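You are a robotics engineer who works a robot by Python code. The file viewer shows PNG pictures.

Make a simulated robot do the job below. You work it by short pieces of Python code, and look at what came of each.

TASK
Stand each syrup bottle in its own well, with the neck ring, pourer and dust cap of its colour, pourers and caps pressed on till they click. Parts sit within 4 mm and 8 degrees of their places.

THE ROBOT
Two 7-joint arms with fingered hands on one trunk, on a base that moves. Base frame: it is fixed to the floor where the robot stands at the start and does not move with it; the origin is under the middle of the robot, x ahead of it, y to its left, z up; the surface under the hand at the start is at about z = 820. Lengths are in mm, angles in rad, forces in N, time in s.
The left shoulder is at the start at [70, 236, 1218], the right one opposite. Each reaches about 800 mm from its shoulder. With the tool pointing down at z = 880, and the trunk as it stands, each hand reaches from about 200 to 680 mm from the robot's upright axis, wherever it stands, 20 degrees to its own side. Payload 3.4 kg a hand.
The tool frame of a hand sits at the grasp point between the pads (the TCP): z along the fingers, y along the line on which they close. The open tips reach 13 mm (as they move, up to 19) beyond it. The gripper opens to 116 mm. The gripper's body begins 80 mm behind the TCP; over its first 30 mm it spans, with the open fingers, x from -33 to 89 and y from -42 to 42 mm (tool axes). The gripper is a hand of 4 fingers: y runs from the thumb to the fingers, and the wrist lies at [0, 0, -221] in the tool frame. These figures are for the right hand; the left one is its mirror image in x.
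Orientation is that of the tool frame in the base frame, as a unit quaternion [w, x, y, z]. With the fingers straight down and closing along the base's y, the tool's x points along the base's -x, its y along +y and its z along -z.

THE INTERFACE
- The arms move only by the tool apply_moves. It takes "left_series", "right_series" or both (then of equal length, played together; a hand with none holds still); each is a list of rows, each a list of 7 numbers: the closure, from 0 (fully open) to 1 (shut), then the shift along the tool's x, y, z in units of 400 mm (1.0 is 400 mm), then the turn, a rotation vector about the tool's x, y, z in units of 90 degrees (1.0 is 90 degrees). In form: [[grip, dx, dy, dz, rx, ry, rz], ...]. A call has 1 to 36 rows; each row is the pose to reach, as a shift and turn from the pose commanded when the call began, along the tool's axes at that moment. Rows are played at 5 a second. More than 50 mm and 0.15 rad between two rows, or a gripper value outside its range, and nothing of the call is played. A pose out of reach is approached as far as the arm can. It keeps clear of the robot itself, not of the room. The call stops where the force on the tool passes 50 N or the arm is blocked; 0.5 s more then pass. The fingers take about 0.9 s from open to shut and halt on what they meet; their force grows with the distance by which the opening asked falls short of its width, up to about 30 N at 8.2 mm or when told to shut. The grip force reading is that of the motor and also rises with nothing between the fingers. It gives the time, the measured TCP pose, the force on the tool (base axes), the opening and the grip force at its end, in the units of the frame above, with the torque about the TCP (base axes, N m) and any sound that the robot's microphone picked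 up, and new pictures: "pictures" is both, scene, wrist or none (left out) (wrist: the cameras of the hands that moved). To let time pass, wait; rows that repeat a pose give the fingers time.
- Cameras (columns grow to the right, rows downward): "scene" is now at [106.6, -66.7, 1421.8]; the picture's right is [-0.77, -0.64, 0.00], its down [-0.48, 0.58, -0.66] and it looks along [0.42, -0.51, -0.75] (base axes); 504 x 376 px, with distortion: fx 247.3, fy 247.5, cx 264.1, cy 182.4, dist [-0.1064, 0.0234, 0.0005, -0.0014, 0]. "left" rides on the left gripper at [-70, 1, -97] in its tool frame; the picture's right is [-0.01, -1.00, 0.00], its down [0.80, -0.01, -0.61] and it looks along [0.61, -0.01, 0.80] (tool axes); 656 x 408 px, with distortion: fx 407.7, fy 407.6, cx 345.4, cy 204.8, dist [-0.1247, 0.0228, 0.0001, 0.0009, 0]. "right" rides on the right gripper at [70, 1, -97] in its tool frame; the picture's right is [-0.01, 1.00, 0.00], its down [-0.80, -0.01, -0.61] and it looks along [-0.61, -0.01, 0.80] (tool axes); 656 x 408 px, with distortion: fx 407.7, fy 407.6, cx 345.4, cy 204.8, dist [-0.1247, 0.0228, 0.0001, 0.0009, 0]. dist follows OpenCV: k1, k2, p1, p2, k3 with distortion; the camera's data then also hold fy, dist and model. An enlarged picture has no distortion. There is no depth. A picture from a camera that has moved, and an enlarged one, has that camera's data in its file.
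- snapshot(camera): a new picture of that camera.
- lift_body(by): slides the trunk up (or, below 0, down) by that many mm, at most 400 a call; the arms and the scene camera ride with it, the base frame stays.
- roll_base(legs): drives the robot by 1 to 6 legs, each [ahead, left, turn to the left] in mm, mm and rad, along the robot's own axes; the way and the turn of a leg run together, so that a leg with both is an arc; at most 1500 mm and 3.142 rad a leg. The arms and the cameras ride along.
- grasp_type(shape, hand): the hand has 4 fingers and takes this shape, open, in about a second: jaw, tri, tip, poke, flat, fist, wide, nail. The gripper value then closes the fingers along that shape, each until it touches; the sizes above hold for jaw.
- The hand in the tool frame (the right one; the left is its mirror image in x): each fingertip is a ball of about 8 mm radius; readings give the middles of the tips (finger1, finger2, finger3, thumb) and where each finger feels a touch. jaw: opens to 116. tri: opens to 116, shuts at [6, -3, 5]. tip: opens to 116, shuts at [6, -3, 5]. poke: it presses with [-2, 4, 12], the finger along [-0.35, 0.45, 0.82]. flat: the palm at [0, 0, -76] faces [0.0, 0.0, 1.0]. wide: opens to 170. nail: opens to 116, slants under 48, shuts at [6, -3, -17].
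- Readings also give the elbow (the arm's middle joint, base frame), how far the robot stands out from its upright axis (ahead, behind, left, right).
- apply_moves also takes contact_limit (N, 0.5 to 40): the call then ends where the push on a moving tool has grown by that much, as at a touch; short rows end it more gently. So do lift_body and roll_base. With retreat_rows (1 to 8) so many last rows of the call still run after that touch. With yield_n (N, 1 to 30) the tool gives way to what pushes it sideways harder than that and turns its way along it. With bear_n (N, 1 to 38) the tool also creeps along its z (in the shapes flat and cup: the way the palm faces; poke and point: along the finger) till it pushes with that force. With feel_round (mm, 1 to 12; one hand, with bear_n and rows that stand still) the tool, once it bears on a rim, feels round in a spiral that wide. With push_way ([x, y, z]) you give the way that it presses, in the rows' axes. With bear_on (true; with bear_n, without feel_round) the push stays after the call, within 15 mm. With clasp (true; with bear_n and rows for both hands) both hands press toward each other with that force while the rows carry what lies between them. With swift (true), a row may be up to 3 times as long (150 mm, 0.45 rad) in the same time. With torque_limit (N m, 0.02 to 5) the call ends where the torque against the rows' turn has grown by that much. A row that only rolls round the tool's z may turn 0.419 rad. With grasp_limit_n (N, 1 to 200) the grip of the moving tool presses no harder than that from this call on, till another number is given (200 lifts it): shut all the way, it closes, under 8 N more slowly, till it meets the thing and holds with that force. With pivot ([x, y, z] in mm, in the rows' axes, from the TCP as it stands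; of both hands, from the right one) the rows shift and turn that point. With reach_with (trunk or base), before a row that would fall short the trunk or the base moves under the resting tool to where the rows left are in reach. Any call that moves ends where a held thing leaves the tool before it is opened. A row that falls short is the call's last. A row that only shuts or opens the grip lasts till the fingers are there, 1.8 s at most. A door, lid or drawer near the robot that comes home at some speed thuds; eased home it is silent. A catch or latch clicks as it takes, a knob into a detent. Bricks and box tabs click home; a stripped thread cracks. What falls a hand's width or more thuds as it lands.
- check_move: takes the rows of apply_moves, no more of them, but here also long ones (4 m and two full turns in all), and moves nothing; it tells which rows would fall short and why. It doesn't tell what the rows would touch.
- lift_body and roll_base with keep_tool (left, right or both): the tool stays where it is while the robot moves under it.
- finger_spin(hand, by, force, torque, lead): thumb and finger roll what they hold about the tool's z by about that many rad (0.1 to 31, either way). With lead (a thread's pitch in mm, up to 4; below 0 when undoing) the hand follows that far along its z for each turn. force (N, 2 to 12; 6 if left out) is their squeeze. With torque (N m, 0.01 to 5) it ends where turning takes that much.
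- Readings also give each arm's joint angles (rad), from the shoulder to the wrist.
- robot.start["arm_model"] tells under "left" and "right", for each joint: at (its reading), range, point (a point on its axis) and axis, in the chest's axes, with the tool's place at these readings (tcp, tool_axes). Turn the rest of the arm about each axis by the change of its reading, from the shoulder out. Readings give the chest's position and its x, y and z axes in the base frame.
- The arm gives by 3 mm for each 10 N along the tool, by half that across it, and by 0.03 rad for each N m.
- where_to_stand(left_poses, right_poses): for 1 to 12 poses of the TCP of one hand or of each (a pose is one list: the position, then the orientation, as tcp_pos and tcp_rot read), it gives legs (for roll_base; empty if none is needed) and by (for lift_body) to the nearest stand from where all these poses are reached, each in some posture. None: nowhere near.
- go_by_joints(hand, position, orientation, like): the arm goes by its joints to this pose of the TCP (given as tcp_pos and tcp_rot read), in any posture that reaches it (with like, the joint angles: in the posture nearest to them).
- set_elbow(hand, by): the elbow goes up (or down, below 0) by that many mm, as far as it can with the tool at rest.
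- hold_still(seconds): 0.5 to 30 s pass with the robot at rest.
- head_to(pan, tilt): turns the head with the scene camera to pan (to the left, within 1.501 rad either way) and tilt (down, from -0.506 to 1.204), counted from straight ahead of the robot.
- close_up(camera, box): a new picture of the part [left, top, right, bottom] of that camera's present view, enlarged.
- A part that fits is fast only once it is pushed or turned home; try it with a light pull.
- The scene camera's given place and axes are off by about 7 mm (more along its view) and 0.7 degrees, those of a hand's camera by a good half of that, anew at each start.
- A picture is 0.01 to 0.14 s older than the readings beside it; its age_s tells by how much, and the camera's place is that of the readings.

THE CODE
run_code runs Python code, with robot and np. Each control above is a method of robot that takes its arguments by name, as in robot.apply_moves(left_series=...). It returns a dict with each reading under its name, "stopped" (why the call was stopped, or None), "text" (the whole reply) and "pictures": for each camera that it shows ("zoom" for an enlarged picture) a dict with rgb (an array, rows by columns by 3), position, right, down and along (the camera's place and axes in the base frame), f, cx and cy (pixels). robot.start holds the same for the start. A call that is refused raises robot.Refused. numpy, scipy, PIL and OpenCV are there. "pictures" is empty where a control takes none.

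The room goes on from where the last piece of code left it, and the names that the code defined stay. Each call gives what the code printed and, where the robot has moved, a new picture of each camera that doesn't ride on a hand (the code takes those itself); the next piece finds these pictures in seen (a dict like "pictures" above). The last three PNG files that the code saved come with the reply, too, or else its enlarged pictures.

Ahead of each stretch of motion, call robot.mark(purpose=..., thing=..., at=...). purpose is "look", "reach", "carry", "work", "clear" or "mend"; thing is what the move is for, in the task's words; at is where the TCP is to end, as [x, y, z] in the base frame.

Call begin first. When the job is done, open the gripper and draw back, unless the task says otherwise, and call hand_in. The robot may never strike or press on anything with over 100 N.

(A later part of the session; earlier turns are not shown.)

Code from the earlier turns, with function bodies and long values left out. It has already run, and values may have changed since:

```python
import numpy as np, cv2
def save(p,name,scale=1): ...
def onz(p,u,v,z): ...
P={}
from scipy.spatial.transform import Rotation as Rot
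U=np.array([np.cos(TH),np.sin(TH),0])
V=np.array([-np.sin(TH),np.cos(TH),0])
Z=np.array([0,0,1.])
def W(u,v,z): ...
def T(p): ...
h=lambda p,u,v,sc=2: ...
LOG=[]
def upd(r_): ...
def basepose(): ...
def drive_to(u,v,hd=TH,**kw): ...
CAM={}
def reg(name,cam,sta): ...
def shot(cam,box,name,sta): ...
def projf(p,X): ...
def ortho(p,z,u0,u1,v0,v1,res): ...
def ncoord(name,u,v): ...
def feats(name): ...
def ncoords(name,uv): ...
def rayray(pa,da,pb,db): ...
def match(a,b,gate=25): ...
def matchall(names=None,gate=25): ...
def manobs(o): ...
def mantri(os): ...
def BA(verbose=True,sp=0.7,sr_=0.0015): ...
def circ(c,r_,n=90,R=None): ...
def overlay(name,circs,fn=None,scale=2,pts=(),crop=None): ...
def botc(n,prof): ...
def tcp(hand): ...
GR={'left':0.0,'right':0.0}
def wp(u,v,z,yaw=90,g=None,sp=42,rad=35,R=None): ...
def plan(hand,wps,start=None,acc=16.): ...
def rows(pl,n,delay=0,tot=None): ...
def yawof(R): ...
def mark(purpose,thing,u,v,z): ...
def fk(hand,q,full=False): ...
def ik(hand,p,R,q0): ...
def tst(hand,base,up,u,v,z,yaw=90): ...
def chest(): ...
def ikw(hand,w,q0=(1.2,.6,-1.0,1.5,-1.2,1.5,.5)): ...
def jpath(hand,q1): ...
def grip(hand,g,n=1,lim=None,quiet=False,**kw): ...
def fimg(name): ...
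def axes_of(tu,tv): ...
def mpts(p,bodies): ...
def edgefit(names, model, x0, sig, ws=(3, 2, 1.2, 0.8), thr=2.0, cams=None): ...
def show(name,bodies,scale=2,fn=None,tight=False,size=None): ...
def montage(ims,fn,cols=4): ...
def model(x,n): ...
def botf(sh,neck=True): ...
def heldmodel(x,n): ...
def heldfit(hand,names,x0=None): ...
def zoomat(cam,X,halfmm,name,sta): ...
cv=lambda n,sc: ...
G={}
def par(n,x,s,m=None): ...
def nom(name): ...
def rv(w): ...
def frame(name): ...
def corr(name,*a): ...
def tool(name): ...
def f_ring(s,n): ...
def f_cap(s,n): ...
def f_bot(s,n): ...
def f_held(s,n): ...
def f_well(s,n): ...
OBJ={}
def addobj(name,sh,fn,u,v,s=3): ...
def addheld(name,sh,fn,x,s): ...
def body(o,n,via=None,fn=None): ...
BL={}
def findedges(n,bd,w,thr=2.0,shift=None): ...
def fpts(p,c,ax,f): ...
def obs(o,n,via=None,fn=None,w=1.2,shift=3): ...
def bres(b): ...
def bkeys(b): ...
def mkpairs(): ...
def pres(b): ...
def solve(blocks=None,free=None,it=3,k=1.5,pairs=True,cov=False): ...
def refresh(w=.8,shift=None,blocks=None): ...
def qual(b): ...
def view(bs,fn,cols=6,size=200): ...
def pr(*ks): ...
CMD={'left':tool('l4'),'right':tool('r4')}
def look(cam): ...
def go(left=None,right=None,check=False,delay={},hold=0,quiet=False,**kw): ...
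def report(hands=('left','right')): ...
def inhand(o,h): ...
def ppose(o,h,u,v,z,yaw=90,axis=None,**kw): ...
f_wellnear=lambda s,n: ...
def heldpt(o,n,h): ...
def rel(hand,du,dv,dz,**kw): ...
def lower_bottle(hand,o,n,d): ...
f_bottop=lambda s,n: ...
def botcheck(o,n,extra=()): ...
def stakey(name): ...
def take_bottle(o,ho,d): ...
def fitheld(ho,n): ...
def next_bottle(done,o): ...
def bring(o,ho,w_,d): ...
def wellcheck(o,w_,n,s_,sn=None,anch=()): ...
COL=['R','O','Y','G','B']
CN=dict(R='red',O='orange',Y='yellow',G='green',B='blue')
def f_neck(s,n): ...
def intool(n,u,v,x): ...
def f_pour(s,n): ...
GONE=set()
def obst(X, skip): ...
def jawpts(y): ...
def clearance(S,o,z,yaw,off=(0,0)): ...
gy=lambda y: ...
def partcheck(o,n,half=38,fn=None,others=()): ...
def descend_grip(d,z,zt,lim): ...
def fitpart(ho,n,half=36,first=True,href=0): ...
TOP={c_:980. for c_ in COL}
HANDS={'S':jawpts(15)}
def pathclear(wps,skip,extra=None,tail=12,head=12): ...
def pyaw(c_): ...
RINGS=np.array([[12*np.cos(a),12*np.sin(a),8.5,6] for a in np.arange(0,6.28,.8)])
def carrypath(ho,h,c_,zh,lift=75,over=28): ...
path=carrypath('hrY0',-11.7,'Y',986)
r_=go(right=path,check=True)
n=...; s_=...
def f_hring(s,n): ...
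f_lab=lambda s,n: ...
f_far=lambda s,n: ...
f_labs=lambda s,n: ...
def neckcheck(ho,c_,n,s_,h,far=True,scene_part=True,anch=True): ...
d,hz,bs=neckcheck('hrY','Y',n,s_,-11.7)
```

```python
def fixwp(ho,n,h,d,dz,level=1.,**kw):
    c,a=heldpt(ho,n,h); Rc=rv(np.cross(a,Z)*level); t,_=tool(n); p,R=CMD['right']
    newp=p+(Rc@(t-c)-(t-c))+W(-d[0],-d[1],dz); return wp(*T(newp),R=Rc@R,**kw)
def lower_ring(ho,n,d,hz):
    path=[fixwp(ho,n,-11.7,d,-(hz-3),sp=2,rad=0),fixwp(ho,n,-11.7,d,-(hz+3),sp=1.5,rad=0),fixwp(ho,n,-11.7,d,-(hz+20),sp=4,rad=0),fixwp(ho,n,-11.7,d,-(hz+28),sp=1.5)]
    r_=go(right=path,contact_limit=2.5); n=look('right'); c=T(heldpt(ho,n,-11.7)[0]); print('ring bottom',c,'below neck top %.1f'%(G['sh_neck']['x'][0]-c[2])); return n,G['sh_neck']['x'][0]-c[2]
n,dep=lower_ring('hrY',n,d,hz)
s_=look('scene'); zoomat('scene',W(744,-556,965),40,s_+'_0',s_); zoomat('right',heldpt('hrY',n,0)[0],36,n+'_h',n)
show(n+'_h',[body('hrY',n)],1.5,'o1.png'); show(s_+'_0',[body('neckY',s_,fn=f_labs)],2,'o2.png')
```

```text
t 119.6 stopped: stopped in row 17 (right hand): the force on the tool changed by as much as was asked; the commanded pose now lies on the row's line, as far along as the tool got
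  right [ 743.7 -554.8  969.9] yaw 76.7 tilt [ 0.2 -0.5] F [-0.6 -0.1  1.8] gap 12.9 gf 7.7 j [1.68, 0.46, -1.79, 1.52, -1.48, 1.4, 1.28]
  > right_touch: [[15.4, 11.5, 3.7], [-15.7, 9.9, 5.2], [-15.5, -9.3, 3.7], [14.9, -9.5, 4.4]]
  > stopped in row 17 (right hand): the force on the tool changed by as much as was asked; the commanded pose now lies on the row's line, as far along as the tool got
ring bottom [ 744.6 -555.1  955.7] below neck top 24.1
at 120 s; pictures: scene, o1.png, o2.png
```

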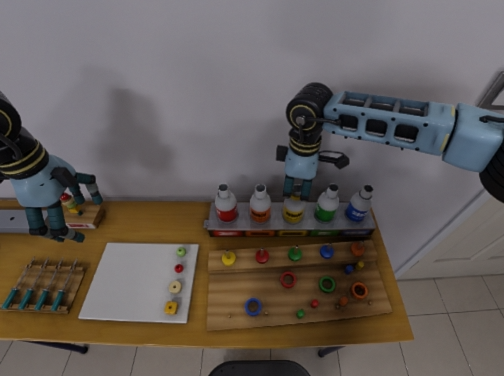

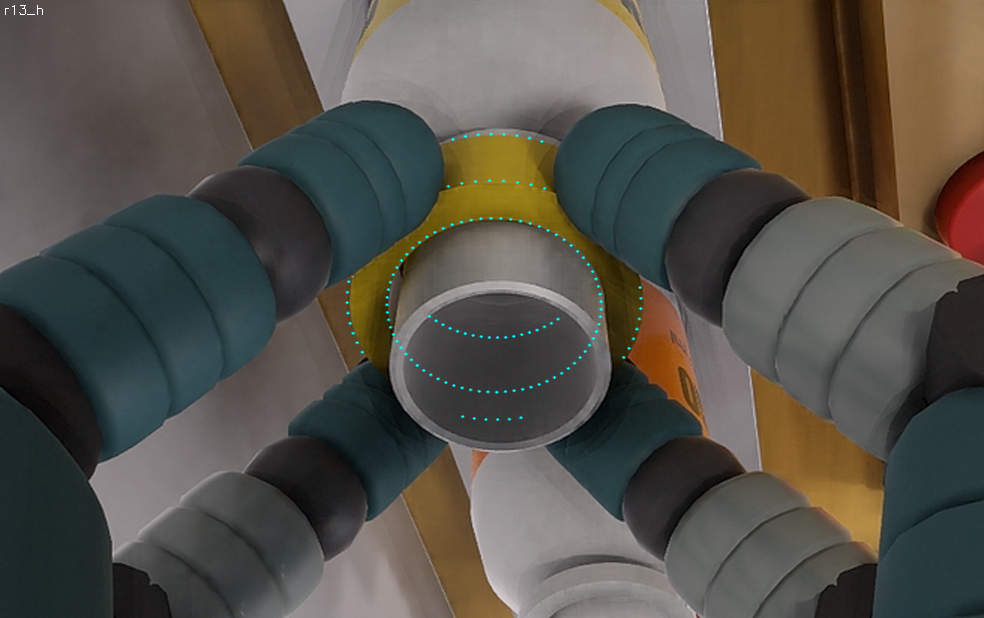

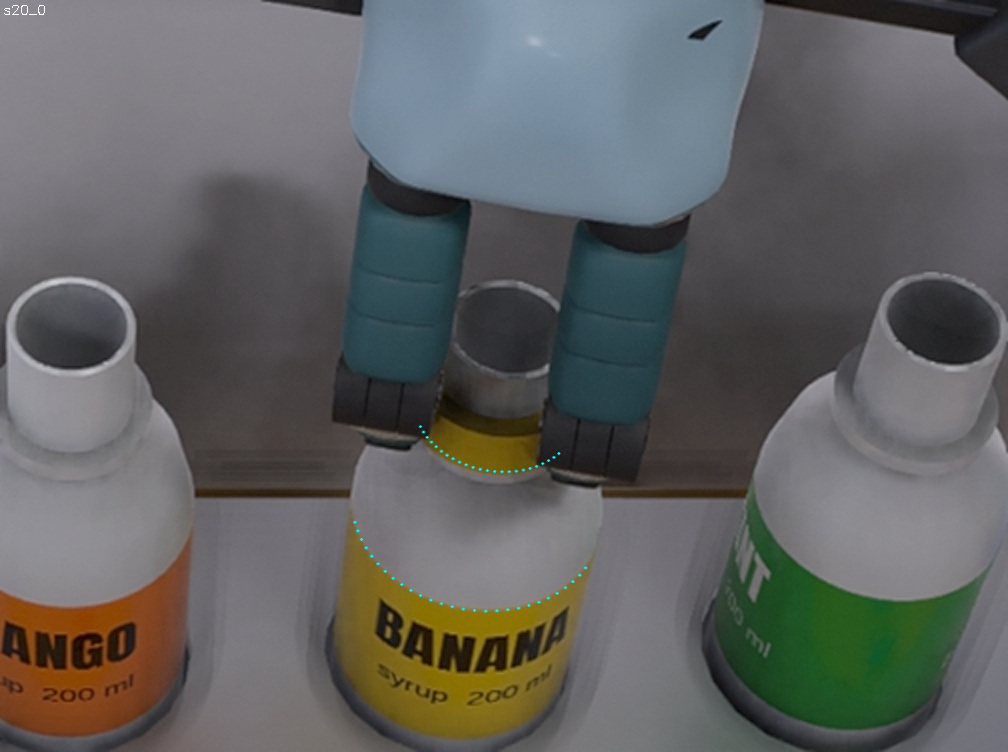

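```python
def fetch(o,name,yaw,zh,zup,g,zvia=None,done=None,gopen=None,zt=840):
    t=T(CMD['right'][0]); x=G[o]['x']
    path=[wp(t[0],t[1],zup,R=CMD['right'][1],sp=25,rad=22),wp(x[0]+8,x[1],zvia or zh+55,yaw,g,rad=35),wp(x[0],x[1],zh,yaw,sp=22)]
    cl=pathclear(path,o,head=45,tail=0); print(cl); r_=go(right=path,check=True)
    if cl[0]<6 or 'every row' not in r_['text']: print('NOT MOVED'); return None
    if done: mark('clear',done,t[0],t[1],zup); grip('right',gopen or g,quiet=True)
    mark('reach',name,x[0],x[1],zt); go(right=path); return look('right')
HANDS['S']=jawpts(25)
n=fetch('ringG','green neck ring',184,870,1025,gy(25),done='yellow neck ring')
if n: d,z,bs=partcheck('ringG',n); show(n,[body('ringG',n),body('capR',n),body('capO',n)],1.5,'o2.png')
```

```text
(7.5, 'botY', array([ 703.6, -572.6, 1000. ]))
21 rows; every row is in reach
t 125.8 stopped: None
  right [ 569.3 -630.8  869.4] yaw -176.1 tilt [0.1 0.1] F [ 0.3 -0.5  0.1] gap 35.1 gf 0.2 j [1.54, 0.92, -2.01, 2.27, -1.9, 1.23, -0.23]
['ringG/r14_0 97%']
st_r14 [-0.03, -0.65, -0.1, -0.18, -0.04, 0.09] +- [0.45, 0.47, 0.47, 1.46, 1.46, 1.49]
tool [ 569.8 -631.2  869.3] minus part [-1.1 -3.5] tool-cmd [-1.1 -3.5 -0.7] tilt [0.1 0.1]
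at 126 s; pictures: scene, o2.png
```

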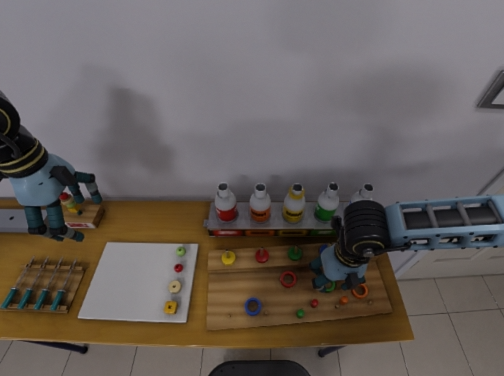

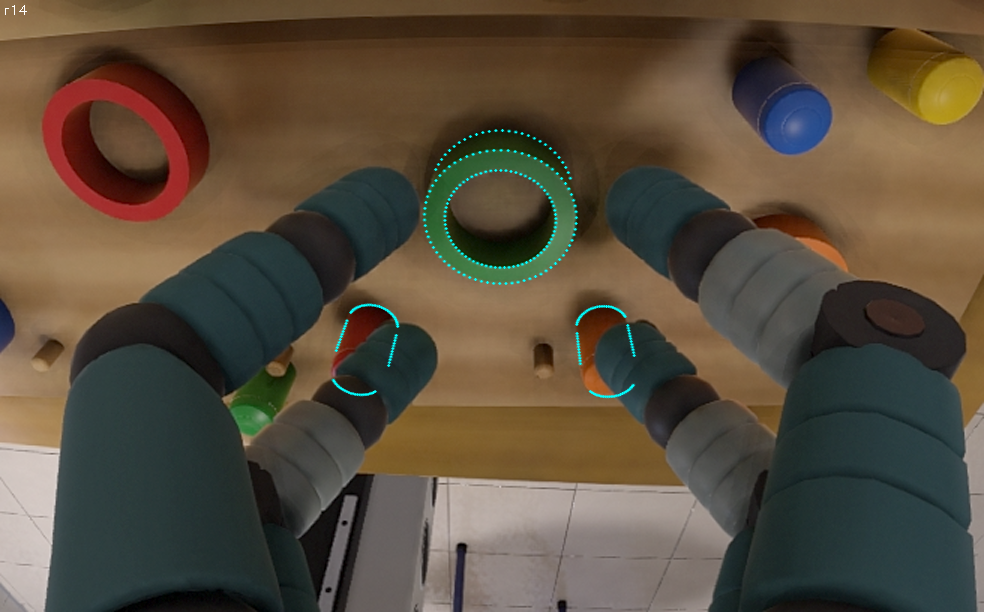

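```python
def go(left=None,right=None,check=False,delay={},hold=0,quiet=False,**kw):
    pls={hd:plan(hd,w,CMD[hd]) for hd,w in (('left',left),('right',right)) if w}
    n=max(max(1,int(np.ceil(p['T'])))+delay.get(hd,0) for hd,p in pls.items())
    ser={hd+'_series':rows(p,n-delay.get(hd,0),delay.get(hd,0),n+hold) for hd,p in pls.items()}
    if check: r_=robot.check_move(**ser); print(n,'rows;',r_['text'].split('\n')[0]); return r_
    r_=upd(robot.apply_moves(**ser,**kw))
    for hd,pl in pls.items():
        GR[hd]=ser[hd+'_series'][-1][0]; w=(left if hd=='left' else right)[-1]
        CMD[hd]=(w['p'].copy(),w['R'].copy())
        if r_['stopped'] or np.linalg.norm(tcp(hd)[0]-w['p'])>8:
            pm=(tool(look(hd))[0]+tcp(hd)[0])/2; i=np.linalg.norm(pl['pos']-pm,axis=1).argmin()
            CMD[hd]=(pl['pos'][i].copy(),pl['sl'](pl['s'][i]).as_matrix())
            if np.linalg.norm(pl['pos'][i]-pm)>4: CMD[hd]=(pm,tcp(hd)[1])
    if not quiet or r_['stopped']: report(list(pls))
    return r_
def sync(n):
    t,R=tool(n); p,Rc=CMD['right']; CMD['right']=(t,rv(.5*Rot.from_matrix(R@Rc.T).as_rotvec())@Rc)
def ring_to_neck(c_,n,d,z):
    sync(n); r_=descend_grip(d,z,839.8,8)
    if len(r_.get('right_touch',[]))<4 or not 8<r_['right_finger_gap']<17: print('GRIP ODD'); n=look('right'); save(P[n],'o1.png',1.5); return None
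    n=look('right'); ho='hr'+c_; addheld(ho+'0','sh_ring',f_hring,[1,.5,2,0,0],[1,1,2,.03,.03]); fitpart(ho+'0',n); G[ho+'0']['x'][3:]*=.3
    HANDS['S']=jawpts(15); path=carrypath(ho+'0',-11.7,c_,986,lift=80,over=30); cl=pathclear(path,'ring'+c_,RINGS,head=30); print(cl); r_=go(right=path,check=True)
    if cl[0]<4 or 'every row' not in r_['text']: print('NOT MOVED'); return None
    mark('carry',CN[c_]+' neck ring',*G['neck'+c_]['x'],971)
    go(right=path); GONE.add('ring'+c_); n=look('right'); s_=look('scene')
    addheld(ho,'sh_ring',f_hring,G[ho+'0']['x'],[1,1,1,.02,.02]); fitpart(ho,n)
    d,hz,bs=neckcheck(ho,c_,n,s_,-11.7); view(bs,'o1.png',3,330); return n,d,hz
res=ring_to_neck('G',n,d,z)
```

```text
t 129.5 stopped: None
  right [ 571.1 -625.9  841. ] yaw -176.1 tilt [0.1 0.1] F [-0.5 -0.4 -0.4] gap 15.1 gf 8.2 j [1.48, 0.87, -2.04, 2.21, -1.97, 1.18, -0.21]
  > right_mean force: [0.06, -0.13, 0.3]
  > right_touch: [[15.3, 9.1, 4.9], [-13.4, 7.8, 4.7], [-14.9, -10.5, 6.0], [14.5, -10.6, 3.5]]
tips [[19.0, 10.2, 2.3], [-19.3, 12.3, 4.3], [-18.7, -10.9, 3.6], [19.3, -14.4, 2.8]]
hrG0 [1.17, -1.06, 1.98] tilt deg [-0.   1.5] ['hrG0/r15_h 94%']
(15.6, 'botG', array([ 737.5, -638.4, 1010.2]))
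22 rows; every row is in reach
t 134.5 stopped: None
  right [ 745.5 -636.4 1000. ] yaw 65.0 tilt [ 0.5 -0.1] F [ 0.6  0.2 -0.2] gap 14.5 gf 8.9 j [1.72, 0.7, -1.76, 1.64, -1.47, 1.47, 1.35]
  > right_touch: [[15.1, 9.7, 4.4], [-15.4, 8.1, 4.0], [-14.9, -9.8, 5.8], [14.9, -10.3, 3.2]]
hrG [1.36, -0.74, 1.8] tilt deg [0.5 1. ] ['hrG/r16_h 91%']
['hrG/r16_h 90%', 'neckG/r16_0 91%', 'neckG/s21_0 100%', 'neckG/r16_h 100%', 'hrG/s21_0 95%']
st_r16 [0.18, -0.64, -0.2, 0.14, 0.38, -0.09] +- [0.41, 0.4, 0.39, 1.1, 1.12, 1.49]
neckG [745.53, -641.3] +- [0.36, 0.31]
part point [ 746.5 -637.9  986.9] above neck 6.9 minus neck [0.98, 3.38] tilt [ 0.6 -0.1] tool-cmd [1.2 3.1 1.1]
at 135 s; pictures: scene, o1.png
```

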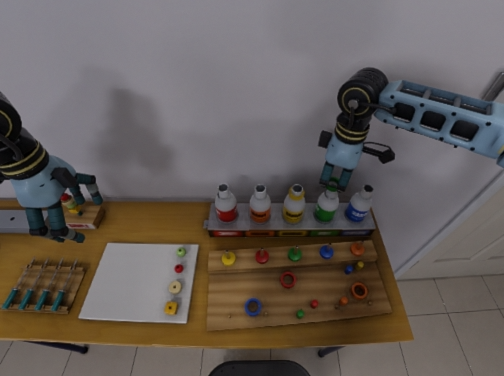

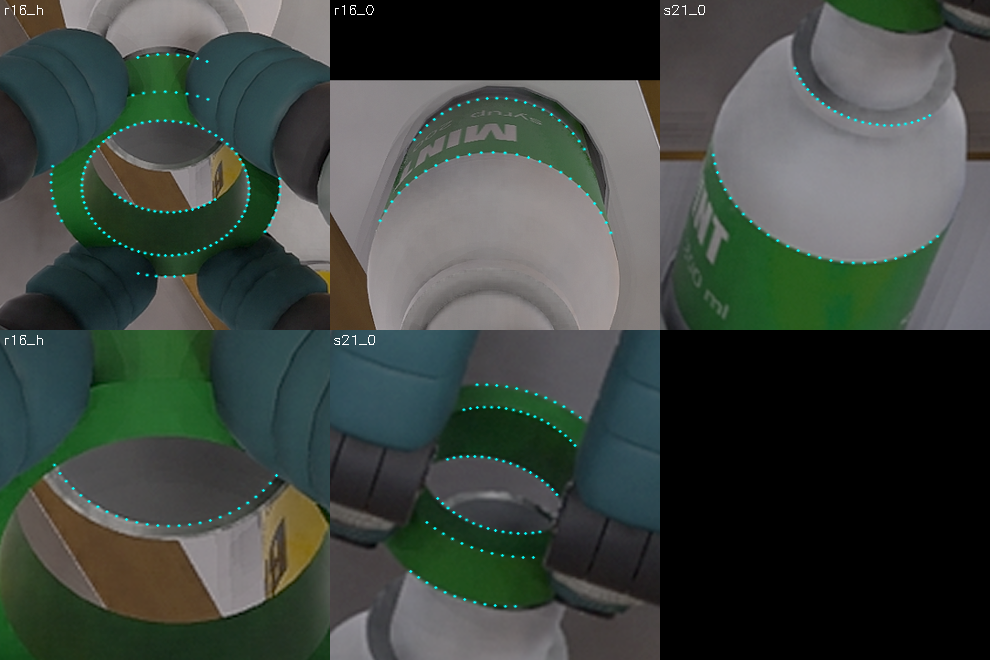

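```python
def closein(ho,c_,n,d,hz,h,to=2.2,fit=None,chk=None):
    go(right=[fixwp(ho,n,h,d,-(hz-to),sp=2.5)],quiet=True); n=look('right'); s_=look('scene'); (fit or fitpart)(ho,n)
    d,hz,bs=(chk or neckcheck)(ho,c_,n,s_,h); view(bs,'o1.png',3,330); return n,d,hz
n,d,hz=closein('hrG','G',*res,-11.7)
for r_ in LOG[-8:]: print(r_['t'],T(r_['right_tcp_pos']),r_['right_joint angles'])
```

```text
hrG [1.25, -0.62, 1.81] tilt deg [0.3 1.3] ['hrG/r17_h 92%']
['hrG/r17_h 92%', 'neckG/r17_0 93%', 'neckG/s22_0 100%', 'neckG/r17_h 96%', 'hrG/s22_0 100%']
st_r17 [0.88, 0.45, 0.84, 0.49, -0.9, -0.01] +- [0.38, 0.38, 0.36, 1.05, 1.07, 1.49]
neckG [745.48, -641.36] +- [0.35, 0.3]
part point [ 744.4 -642.3  981.2] above neck 1.3 minus neck [-1.13, -0.95] tilt [ 0.2 -0.1] tool-cmd [ 0.1  2.1 -0. ]
115.7 [ 743.3 -555.4 1001.7] [1.724, 0.463, -1.763, 1.524, -1.422, 1.464, 1.272]
119.6 [ 743.7 -554.8  969.9] [1.676, 0.456, -1.791, 1.524, -1.477, 1.405, 1.285]
120.8 [ 742.8 -554.4  969.7] [1.674, 0.456, -1.792, 1.524, -1.477, 1.405, 1.285]
125.8 [ 569.3 -630.8  869.4] [1.545, 0.923, -2.014, 2.274, -1.899, 1.23, -0.229]
127.6 [ 571.2 -625.9  841. ] [1.478, 0.873, -2.037, 2.213, -1.965, 1.185, -0.208]
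129.5 [ 571.1 -625.9  841. ] [1.478, 0.873, -2.037, 2.213, -1.967, 1.185, -0.208]
134.5 [ 745.5 -636.4 1000. ] [1.721, 0.702, -1.758, 1.637, -1.471, 1.47, 1.354]
135.8 [ 743.5 -640.6  995.7] [1.714, 0.724, -1.765, 1.662, -1.489, 1.454, 1.36]
at 136 s; pictures: scene, o1.png
```

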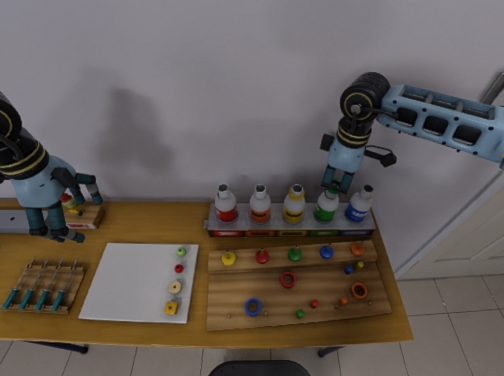

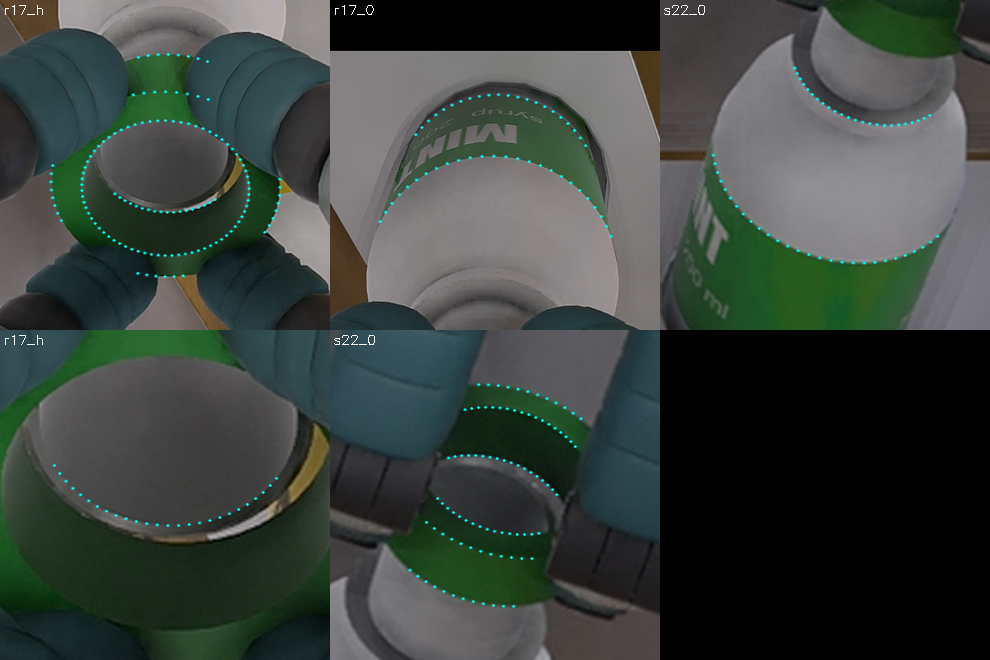

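```python
def lower_ring(ho,n,d,hz):
    path=[fixwp(ho,n,-11.7,d,-.3,sp=1,rad=0),fixwp(ho,n,-11.7,d,-(hz+3),sp=1.5,rad=0),fixwp(ho,n,-11.7,d,-(hz+20),sp=4,rad=0),fixwp(ho,n,-11.7,d,-(hz+28),sp=1.5)]
    r_=go(right=path,contact_limit=2.5); n=look('right'); c=T(heldpt(ho,n,-11.7)[0]); print('ring bottom',c,'below neck top %.1f'%(G['sh_neck']['x'][0]-c[2]))
    zoomat('right',heldpt(ho,n,0)[0],36,n+'_h',n); show(n+'_h',[body(ho,n)],1,'o1.png'); return n,G['sh_neck']['x'][0]-c[2]
n,dep=lower_ring('hrG',n,d*.75,hz)
```

```text
t 139.1 stopped: stopped in row 14 (right hand): the force on the tool changed by as much as was asked; the commanded pose now lies on the row's line, as far along as the tool got
  right [ 744.5 -640.3  969.7] yaw 65.0 tilt [ 1.2 -0.6] F [-0.8 -0.3 -0.2] gap 14.9 gf 7.8 j [1.67, 0.71, -1.78, 1.66, -1.53, 1.41, 1.37]
  > right_touch: [[15.3, 10.1, 4.8], [-14.7, 8.6, 3.3], [-15.3, -10.3, 6.5], [15.4, -10.5, 3.1]]
  > stopped in row 14 (right hand): the force on the tool changed by as much as was asked; the commanded pose now lies on the row's line, as far along as the tool got
ring bottom [ 744.7 -641.6  955.8] below neck top 24.1
at 139 s; pictures: scene, o1.png
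```

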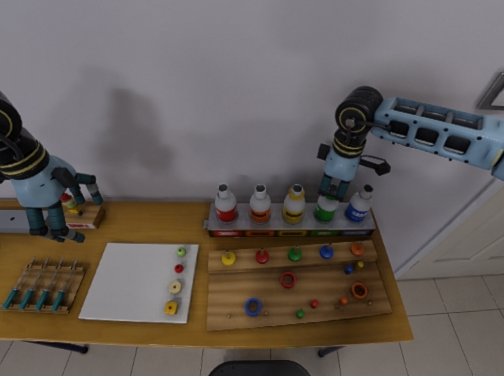

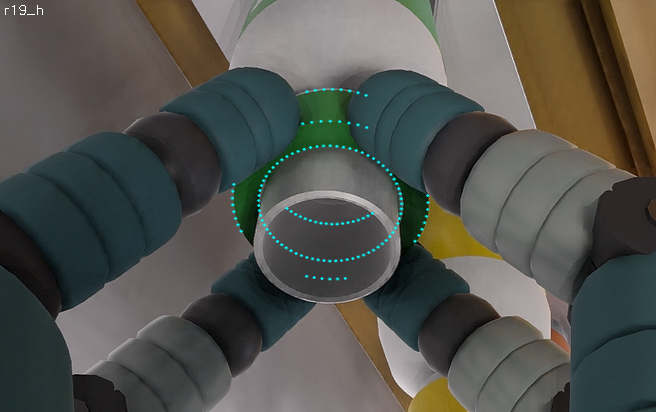

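```python
CMD['right']=(CMD['right'][0]+W(0,1.7,0),CMD['right'][1])
def sync(n,k=.35):
    t,R=tool(n); p,Rc=CMD['right']; CMD['right']=(p+k*(t-p),rv(k*Rot.from_matrix(R@Rc.T).as_rotvec())@Rc)
HANDS['S']=jawpts(25)
n=fetch('ringO','orange neck ring',208,870,1028,gy(25),done='green neck ring')
if n: d,z,bs=partcheck('ringO',n); show(n,[body('ringO',n),body('capB',n),body('capO',n)],1.5,'o2.png')
```

```text
(11.8, 'botG', array([ 699.1, -656.2, 1002.2]))
26 rows; every row is in reach
t 146.4 stopped: None
  right [ 552.  -703.1  870.8] yaw -151.9 tilt [ 0.2 -0.1] F [-0.1  0.8  0.5] gap 33.8 gf 0.0 j [1.5, 1.25, -2.02, 2.36, -1.97, 1.24, -0.87]
['ringO/r20_0 99%']
st_r20 [-0.02, -0.32, -0.44, -0.09, -0.17, 0.05] +- [0.45, 0.46, 0.44, 1.47, 1.45, 1.49]
tool [ 552.9 -703.3  870.2] minus part [-0.7 -0.9] tool-cmd [-0.8 -0.9  0.2] tilt [ 0.2 -0.1]
at 146 s; pictures: scene, o2.png
```

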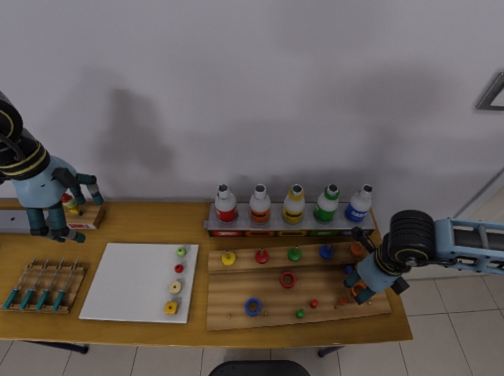

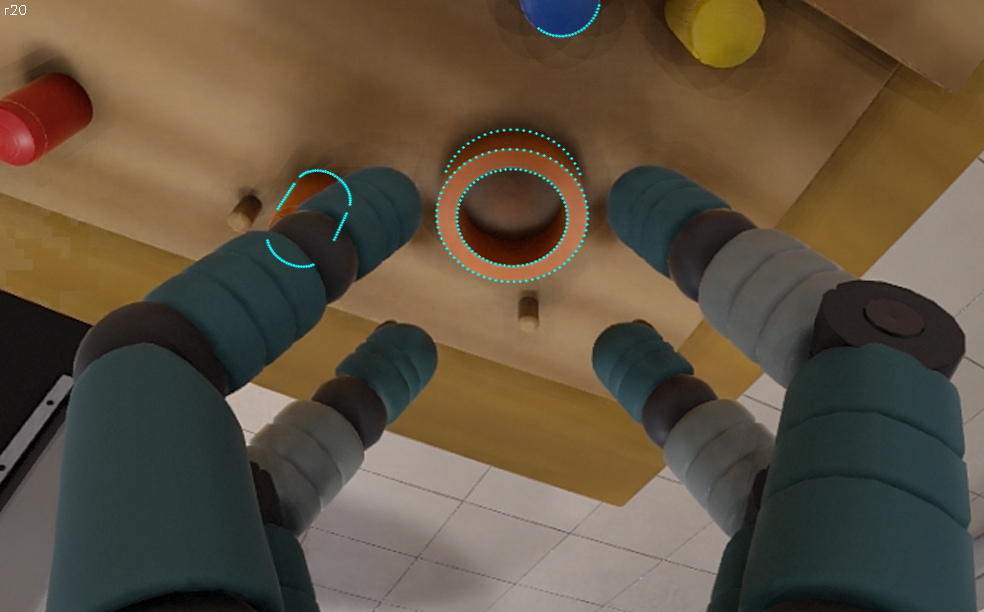

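```python
def carrypath(ho,h,c_,zh,lift=75,over=28):
    t=T(CMD['right'][0]); x=G['neck'+c_]['x']; yw=pyaw(c_); dv=np.clip(t[1]-x[1],-60,60)*.3
    return [wp(t[0],t[1],t[2]+lift,R=CMD['right'][1],sp=30,rad=35),ppose(ho,h,x[0]-22,x[1]+dv,zh+over,yw,rad=25),ppose(ho,h,x[0],x[1],zh+8,yw,sp=20,rad=5),ppose(ho,h,x[0],x[1],zh,yw,sp=4)]
def ring_to_neck(c_,n,d,z,k=.6):
    r_=descend_grip(d*k,z,839.8,8); sync_=None
    if len(r_.get('right_touch',[]))<4 or not 8<r_['right_finger_gap']<17: print('GRIP ODD'); n=look('right'); save(P[n],'o1.png',1.5); return None
    n=look('right'); ho='hr'+c_; addheld(ho+'0','sh_ring',f_hring,[1,.5,2,0,0],[1,1,2,.03,.03]); fitpart(ho+'0',n); G[ho+'0']['x'][3:]*=.5
    HANDS['S']=jawpts(15); path=carrypath(ho+'0',-11.7,c_,984,lift=80,over=32); cl=pathclear(path,'ring'+c_,RINGS,head=30,tail=14); print(cl); r_=go(right=path,check=True)
    if cl[0]<4 or 'every row' not in r_['text']: print('NOT MOVED'); return None
    mark('carry',CN[c_]+' neck ring',*G['neck'+c_]['x'],971)
    go(right=path); GONE.add('ring'+c_); n=look('right'); s_=look('scene')
    addheld(ho,'sh_ring',f_hring,G[ho+'0']['x'],[1,1,1,.02,.02]); fitpart(ho,n)
    d,hz,bs=neckcheck(ho,c_,n,s_,-11.7); view(bs,'o1.png',3,330); return n,d,hz
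res=ring_to_neck('O',n,d,z)
```

```text
t 150.3 stopped: None
  right [ 553.3 -701.   840. ] yaw -151.9 tilt [ 0.2 -0.1] F [-0.  -0.5 -0.2] gap 13.3 gf 7.7 j [1.43, 1.2, -2.04, 2.3, -2.04, 1.17, -0.85]
  > right_mean force: [0.12, -0.14, 0.67]
  > right_touch: [[14.6, 10.8, 4.4], [-13.5, 10.7, 5.4], [-15.1, -8.9, 4.7], [15.2, -8.6, 4.3]]
tips [[18.8, 14.6, 3.4], [-19.2, 14.4, 4.8], [-18.9, -13.2, 3.4], [19.1, -12.6, 3.4]]
hrO0 [0.51, 0.79, 1.56] tilt deg [-0.2 -0.4] ['hrO0/r21_h 100%']
(15.5, 'botO', array([ 740.2, -474. , 1010.1]))
24 rows; every row is in reach
t 156.6 stopped: None
  right [ 746.3 -468.9  997.4] yaw 90.1 tilt [-0.  -0.5] F [-0.1 -0.3  0.2] gap 13.7 gf 7.8 j [1.66, 0.19, -1.69, 1.31, -1.46, 1.5, 1.11]
  > right_touch: [[14.4, 10.0, 3.6], [-13.8, 8.4, 3.7], [-14.7, -10.5, 5.0], [15.4, -11.0, 4.8]]
hrO [0.78, -0.27, 0.8] tilt deg [0.4 0.8] ['hrO/r22_h 98%']
['hrO/r22_h 98%', 'neckO/r22_0 83%', 'neckO/s23_0 100%', 'neckO/r22_h 96%', 'hrO/s23_0 100%']
st_r22 [0.21, -0.74, -0.3, -0.03, -0.98, -0.08] +- [0.36, 0.35, 0.34, 1.1, 1.12, 1.49]
neckO [743.76, -470.87] +- [0.3, 0.26]
part point [ 745.5 -470.7  984.2] above neck 4.4 minus neck [1.71, 0.15] tilt [1.1 0.8] tool-cmd [ 0.8  0.6 -0.5]
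at 157 s; pictures: scene, o1.png
```

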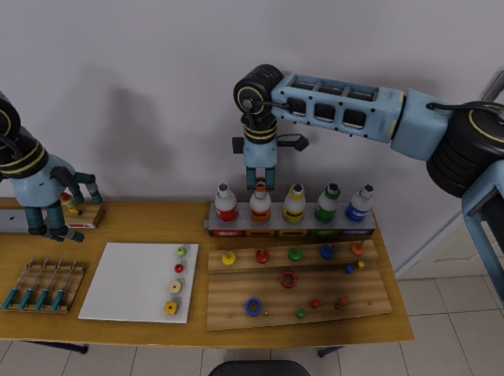

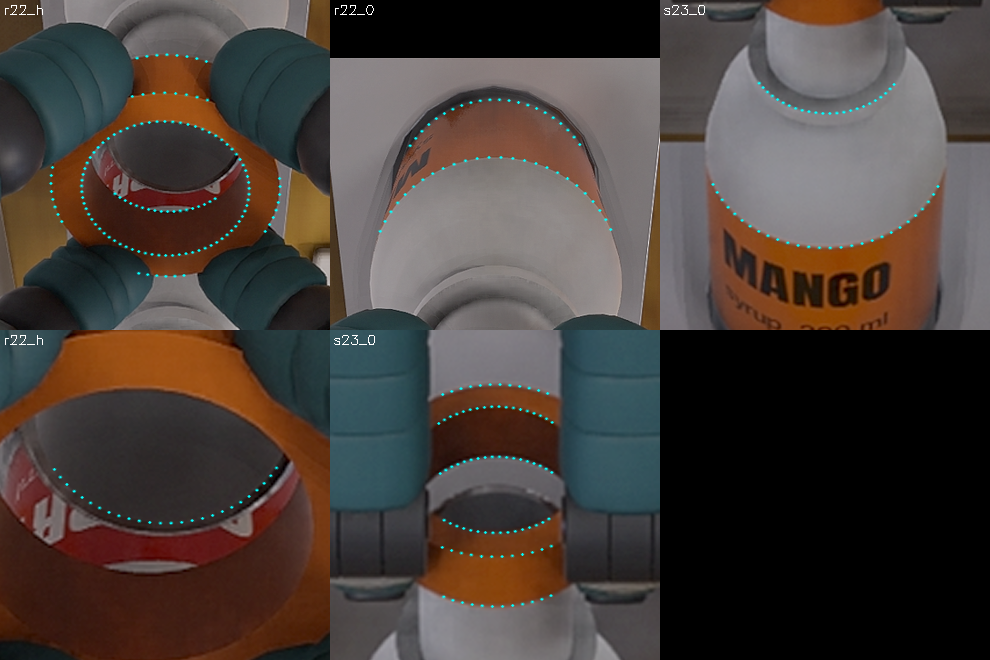

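```python
def finish_ring(c_,res):
    n,d,hz=res; ho='hr'+c_
    if np.linalg.norm(d)>1.2:
        n,d,hz=closein(ho,c_,n,d*.8,hz,-11.7,to=1.8)
        if np.linalg.norm(d)>1.6: print('STILL OFF'); return n,None
    return lower_ring(ho,n,d*.7,hz)
n,dep=finish_ring('O',res)
```

```text
hrO [0.78, -0.26, 0.98] tilt deg [0.6 1. ] ['hrO/r23_h 99%']
['hrO/r23_h 99%', 'neckO/r23_0 87%', 'neckO/s24_0 100%', 'neckO/r23_h 96%', 'hrO/s24_0 100%']
st_r23 [-1.04, 0.01, -0.86, 0.62, -0.17, 0.13] +- [0.34, 0.33, 0.32, 1.03, 1.1, 1.49]
neckO [743.82, -470.84] +- [0.29, 0.26]
part point [ 742.8 -471.   981.5] above neck 1.6 minus neck [-1.03, -0.19] tilt [0.2 0. ] tool-cmd [-0.5  0.5 -0.6]
t 161.4 stopped: stopped in row 14 (right hand): the force on the tool changed by as much as was asked; the commanded pose now lies on the row's line, as far along as the tool got
  right [ 742.9 -469.   968.9] yaw 90.0 tilt [1.4 0.4] F [-1.1 -0.6  0.6] gap 13.3 gf 8.0 j [1.62, 0.21, -1.72, 1.36, -1.52, 1.43, 1.14]
  > right_touch: [[14.2, 9.7, 4.3], [-13.8, 9.8, 4.6], [-15.0, -10.0, 5.0], [14.5, -9.9, 3.3]]
  > stopped in row 14 (right hand): the force on the tool changed by as much as was asked; the commanded pose now lies on the row's line, as far along as the tool got
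ring bottom [ 744.4 -470.3  955.4] below neck top 24.5
at 161 s; pictures: scene, o1.png
```

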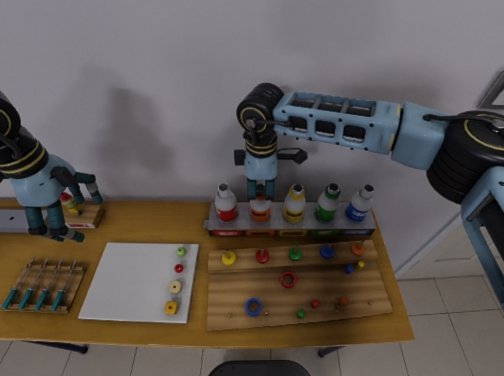

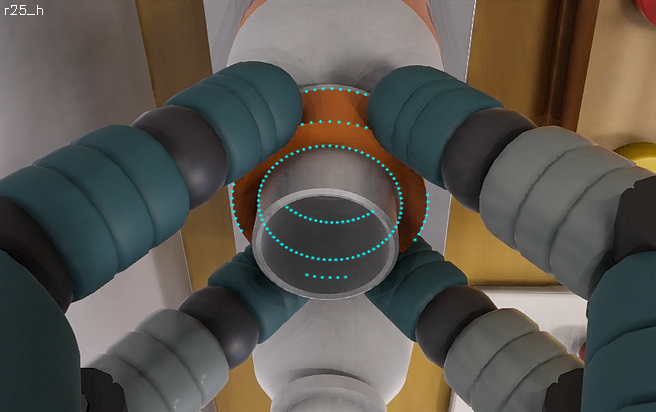

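```python
HANDS['S']=jawpts(25)
n=fetch('ringR','red neck ring',183.6,870,1028,gy(25),done='orange neck ring')
if n: d,z,bs=partcheck('ringR',n); show(n,[body('ringR',n),body('capR',n),body('capG',n)],1.5,'o2.png')
for off in (0,1,2): print(off,[clearance(jawpts(y),'ringR',839.8,183.6,(off,0)) for y in (14,25)])
```

```text
(8.4, 'botO', array([ 698.1, -490.4,  997.1]))
19 rows; every row is in reach
t 167.0 stopped: None
  right [ 582.8 -536.6  871.4] yaw -176.5 tilt [0. 0.] F [0.3 0.2 0.4] gap 33.5 gf 0.0 j [1.49, 0.56, -1.91, 2.08, -1.83, 1.28, -0.06]
['ringR/r26_0 99%']
st_r26 [-0.13, -0.55, 0.9, -0.11, 0.12, 0.08] +- [0.39, 0.39, 0.43, 1.46, 1.45, 1.49]
tool [ 582.7 -536.9  870.7] minus part [-0.9 -0.1] tool-cmd [-1.  -0.1  0.7] tilt [-0.1 -0.1]
0 [(np.float64(1.5988004096323944), 'step'), (np.float64(1.595711610936414), 'step')]
1 [(np.float64(2.586605354206771), 'step'), (np.float64(2.583510019355714), 'step')]
2 [(np.float64(3.5762574071339888), 'step'), (np.float64(3.573156962129442), 'step')]
at 167 s; pictures: scene, o2.png
```

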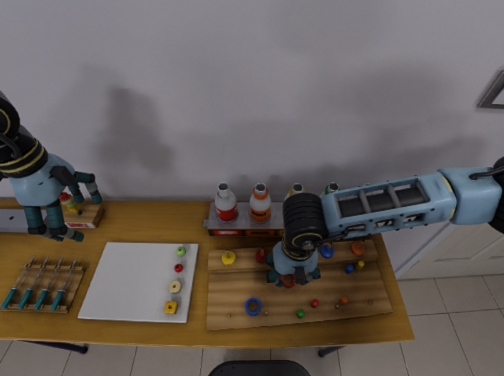

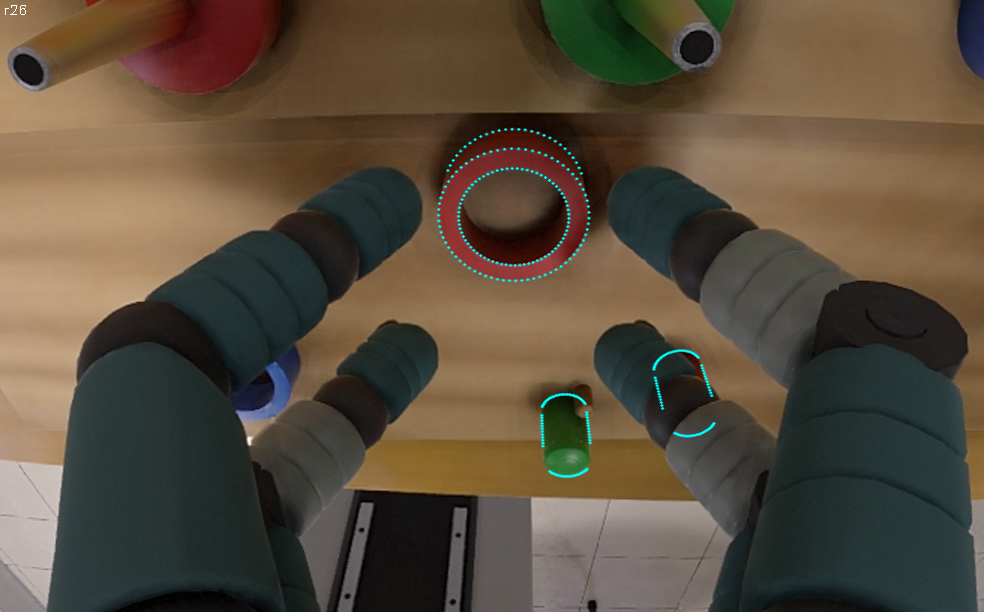

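```python
print('step edge',T(onz(corr(n),515/1.5,114/1.5,848)))
def carrypath(ho,h,c_,zh,lift=75,over=28):
    t=T(CMD['right'][0]); x=G['neck'+c_]['x']; yw=pyaw(c_); dv=np.clip(t[1]-x[1],-60,60)*.3; xs=x+[-1.0,.8*np.sign(dv)]
    return [wp(t[0],t[1],t[2]+lift,R=CMD['right'][1],sp=30,rad=35),ppose(ho,h,x[0]-22,x[1]+dv,zh+over,yw,rad=25),ppose(ho,h,xs[0],xs[1],zh+8,yw,sp=20,rad=5),ppose(ho,h,xs[0],xs[1],zh,yw,sp=4)]
def fixwp(ho,n,h,d,dz,level=None,**kw):
    c,a=heldpt(ho,n,h); tl=np.degrees(np.arccos(a[2])); level=(0 if tl<1.5 else .8) if level is None else level
    Rc=rv(np.cross(a,Z)*level); t,_=tool(n); p,R=CMD['right']
    newp=p+(Rc@(t-c)-(t-c))+W(-d[0],-d[1],dz); return wp(*T(newp),R=Rc@R,**kw)
res=ring_to_neck('R',n,np.array([.3,0]),z,k=1)
```

```text
step edge [ 613.1 -535.6  848. ]
t 170.4 stopped: None
  right [ 582.8 -536.1  840.4] yaw -176.5 tilt [0. 0.] F [ 0.2 -1.2  0.3] gap 10.9 gf 8.5 j [1.43, 0.53, -1.95, 2.03, -1.9, 1.23, -0.06]
  > right_mean force: [-0.05, -0.01, 0.08]
  > right_touch: [[15.5, 11.7, 3.4], [-15.5, 10.6, 4.1], [-15.5, -9.5, 4.2], [15.4, -7.6, 4.3]]
tips [[18.8, 14.2, 3.7], [-19.2, 15.0, 4.3], [-18.9, -12.3, 4.3], [18.9, -12.7, 3.9]]
hrR0 [0.56, 1.86, 1.83] tilt deg [-0.1 -0.3] ['hrR0/r27_h 99%']
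(13.3, 'pourG859', array([ 583.4, -536.8,  871.1]))
19 rows; every row is in reach
t 174.8 stopped: None
  right [ 744.7 -383.   998.7] yaw 102.9 tilt [-0.2 -0.4] F [ 0.4 -0.5  0.1] gap 9.9 gf 5.4 j [1.62, -0.13, -1.65, 0.96, -1.48, 1.54, 0.86]
  > right_touch: [[14.6, 9.6, 4.9], [-13.8, 11.3, 4.3], [-15.0, -8.7, 4.5], [15.0, -7.8, 4.1]]
hrR [0.64, 1.46, 1.33] tilt deg [-0.7 -0.9] ['hrR/r28_h 97%']
['hrR/r28_h 96%', 'neckR/r28_0 95%', 'neckR/s25_0 100%', 'neckR/r28_h 96%', 'hrR/s25_0 100%']
st_r28 [-0.5, -0.35, 0.42, -0.12, -0.52, 0.05] +- [0.34, 0.34, 0.31, 1.09, 1.05, 1.49]
neckR [745.45, -385.17] +- [0.28, 0.26]
part point [ 744.5 -384.7  984.8] above neck 5.0 minus neck [-0.97, 0.5] tilt [-1.  -0.5] tool-cmd [-0.5  1.2  0.4]
at 175 s; pictures: scene, o1.png
```

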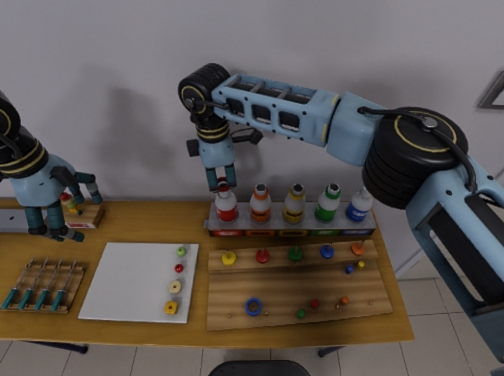

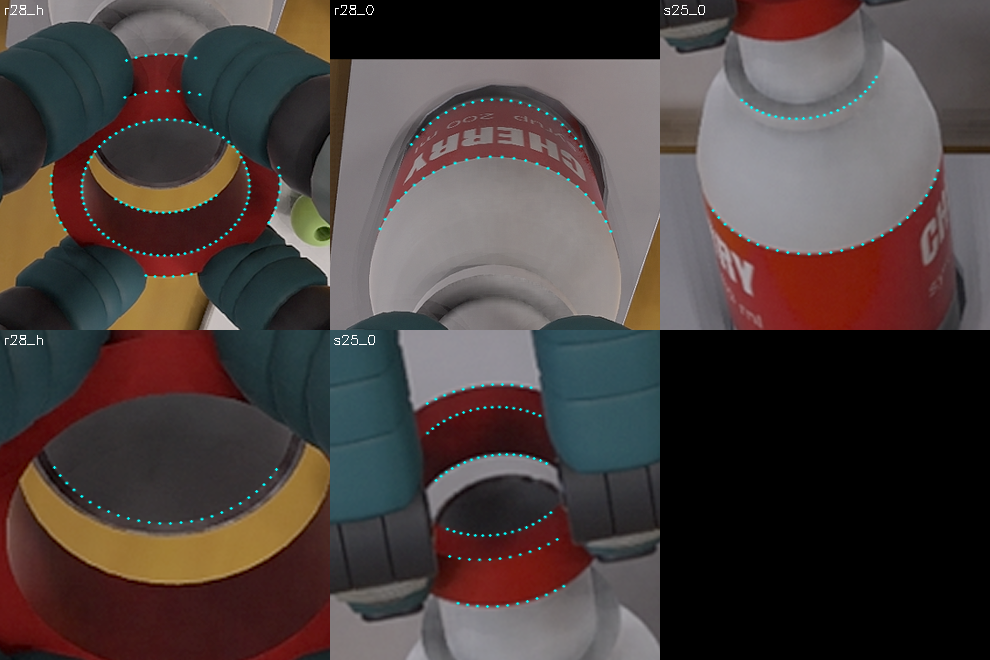

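```python
n,dep=finish_ring('R',res)
if dep and dep>22.5:
    HANDS['S']=jawpts(25)
    n=fetch('ringB','blue neck ring',64,870,1028,gy(25),done='red neck ring')
    if n: d,z,bs=partcheck('ringB',n); show(n,[body('ringB',n)],1.5,'o2.png')
```

```text
t 178.4 stopped: stopped in row 15 (right hand): the force on the tool changed by as much as was asked; the commanded pose now lies on the row's line, as far along as the tool got
  right [ 745.2 -384.2  969.7] yaw 102.9 tilt [-0.1 -0.5] F [ 1.2 -1.2  0.1] gap 10.1 gf 6.8 j [1.58, -0.14, -1.68, 0.95, -1.51, 1.49, 0.86]
  > right_touch: [[15.3, 10.6, 7.2], [-13.9, 11.3, 4.1], [-14.7, -9.4, 4.7], [14.4, -7.8, 4.0]]
  > stopped in row 15 (right hand): the force on the tool changed by as much as was asked; the commanded pose now lies on the row's line, as far along as the tool got
ring bottom [ 744.  -386.1  956.1] below neck top 23.6
(12.4, 'botR', array([ 693. , -402.6, 1002.2]))
13 rows; every row is in reach
t 182.8 stopped: None
  right [ 523.1 -454.   869. ] yaw 64.1 tilt [ 0.2 -0.3] F [0.6 0.2 0.1] gap 35.2 gf 0.1 j [1.48, 0.22, -1.92, 2.05, -1.83, 1.3, 2.33]
['ringB/r31_0 99%']
st_r31 [0.95, -1.19, 0.18, -0.35, -0.33, -0.24] +- [0.35, 0.34, 0.42, 1.46, 1.45, 1.49]
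tool [ 523.6 -454.1  870.1] minus part [0.2 0.2] tool-cmd [0.1 0.3 0.1] tilt [ 0.  -0.3]
at 183 s; pictures: scene, o1.png, o2.png
```

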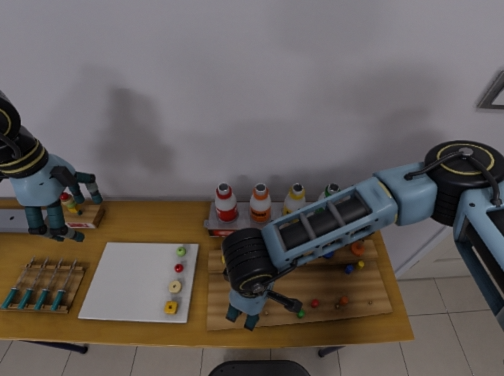

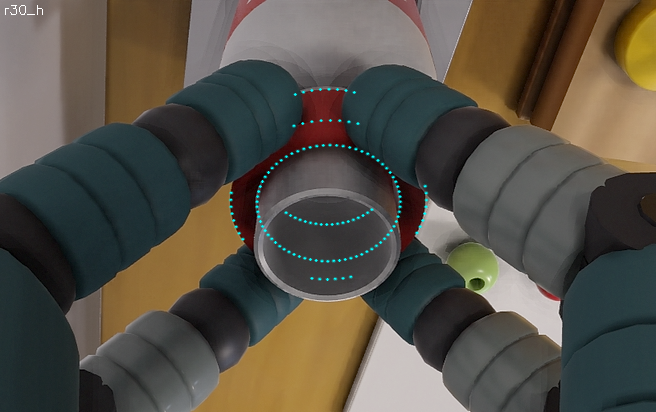

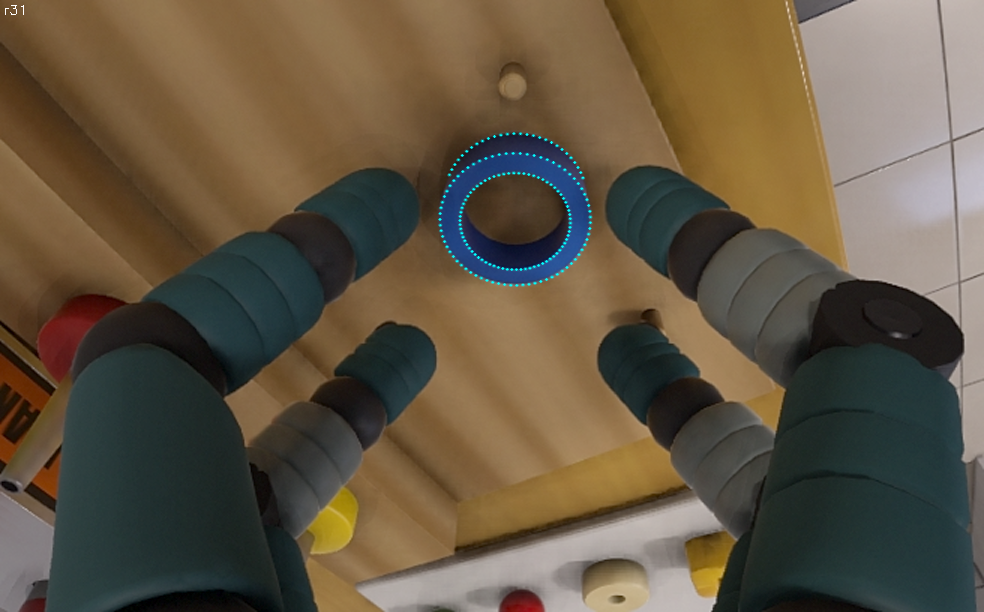

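```python
res=ring_to_neck('B',n,d,z)
```

```text
t 186.3 stopped: None
  right [ 522.1 -454.   839. ] yaw 64.2 tilt [ 0.1 -0.2] F [-0.1  0.4 -0.1] gap 12.9 gf 8.0 j [1.42, 0.21, -1.97, 2.0, -1.9, 1.25, 2.32]
  > right_mean force: [0.05, -0.32, 1.3]
  > right_touch: [[14.2, 10.3, 4.1], [-14.2, 11.9, 4.1], [-15.0, -10.5, 5.0], [15.3, -8.1, 3.7]]
tips [[19.1, 13.0, 3.8], [-19.6, 15.0, 4.0], [-19.3, -15.0, 4.0], [18.4, -10.6, 4.8]]
hrB0 [-0.51, 0.68, 0.95] tilt deg [ 0.5 -0. ] ['hrB0/r32_h 100%']
(16.1, 'botB', array([ 737.6, -721.8, 1010.6]))
17 rows; every row is in reach
t 190.7 stopped: None
  right [ 743.  -725.2  997.4] yaw 55.2 tilt [0.2 0.1] F [ 0.8  0.5 -1. ] gap 12.5 gf 8.0 j [1.72, 0.93, -1.77, 1.67, -1.49, 1.48, 1.34]
  > right_touch: [[12.9, 10.4, 3.9], [-15.1, 12.5, 3.8], [-15.1, -11.4, 4.1], [13.5, -8.7, 3.3]]
hrB [-1.09, 0.5, 0.73] tilt deg [1.5 0.2] ['hrB/r33_h 94%']
['hrB/r33_h 94%', 'neckB/r33_0 95%', 'neckB/s26_0 100%', 'neckB/r33_h 92%', 'hrB/s26_0 95%']
st_r33 [-0.02, 0.15, -0.82, 0.47, 0.85, 0.03] +- [0.37, 0.36, 0.3, 1.06, 1.1, 1.49]
neckB [743.6, -726.07] +- [0.32, 0.28]
part point [ 744.1 -724.8  984.6] above neck 4.8 minus neck [0.51, 1.3] tilt [0.7 1.1] tool-cmd [1.1 0.2 0.6]
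at 191 s; pictures: scene, o1.png
```

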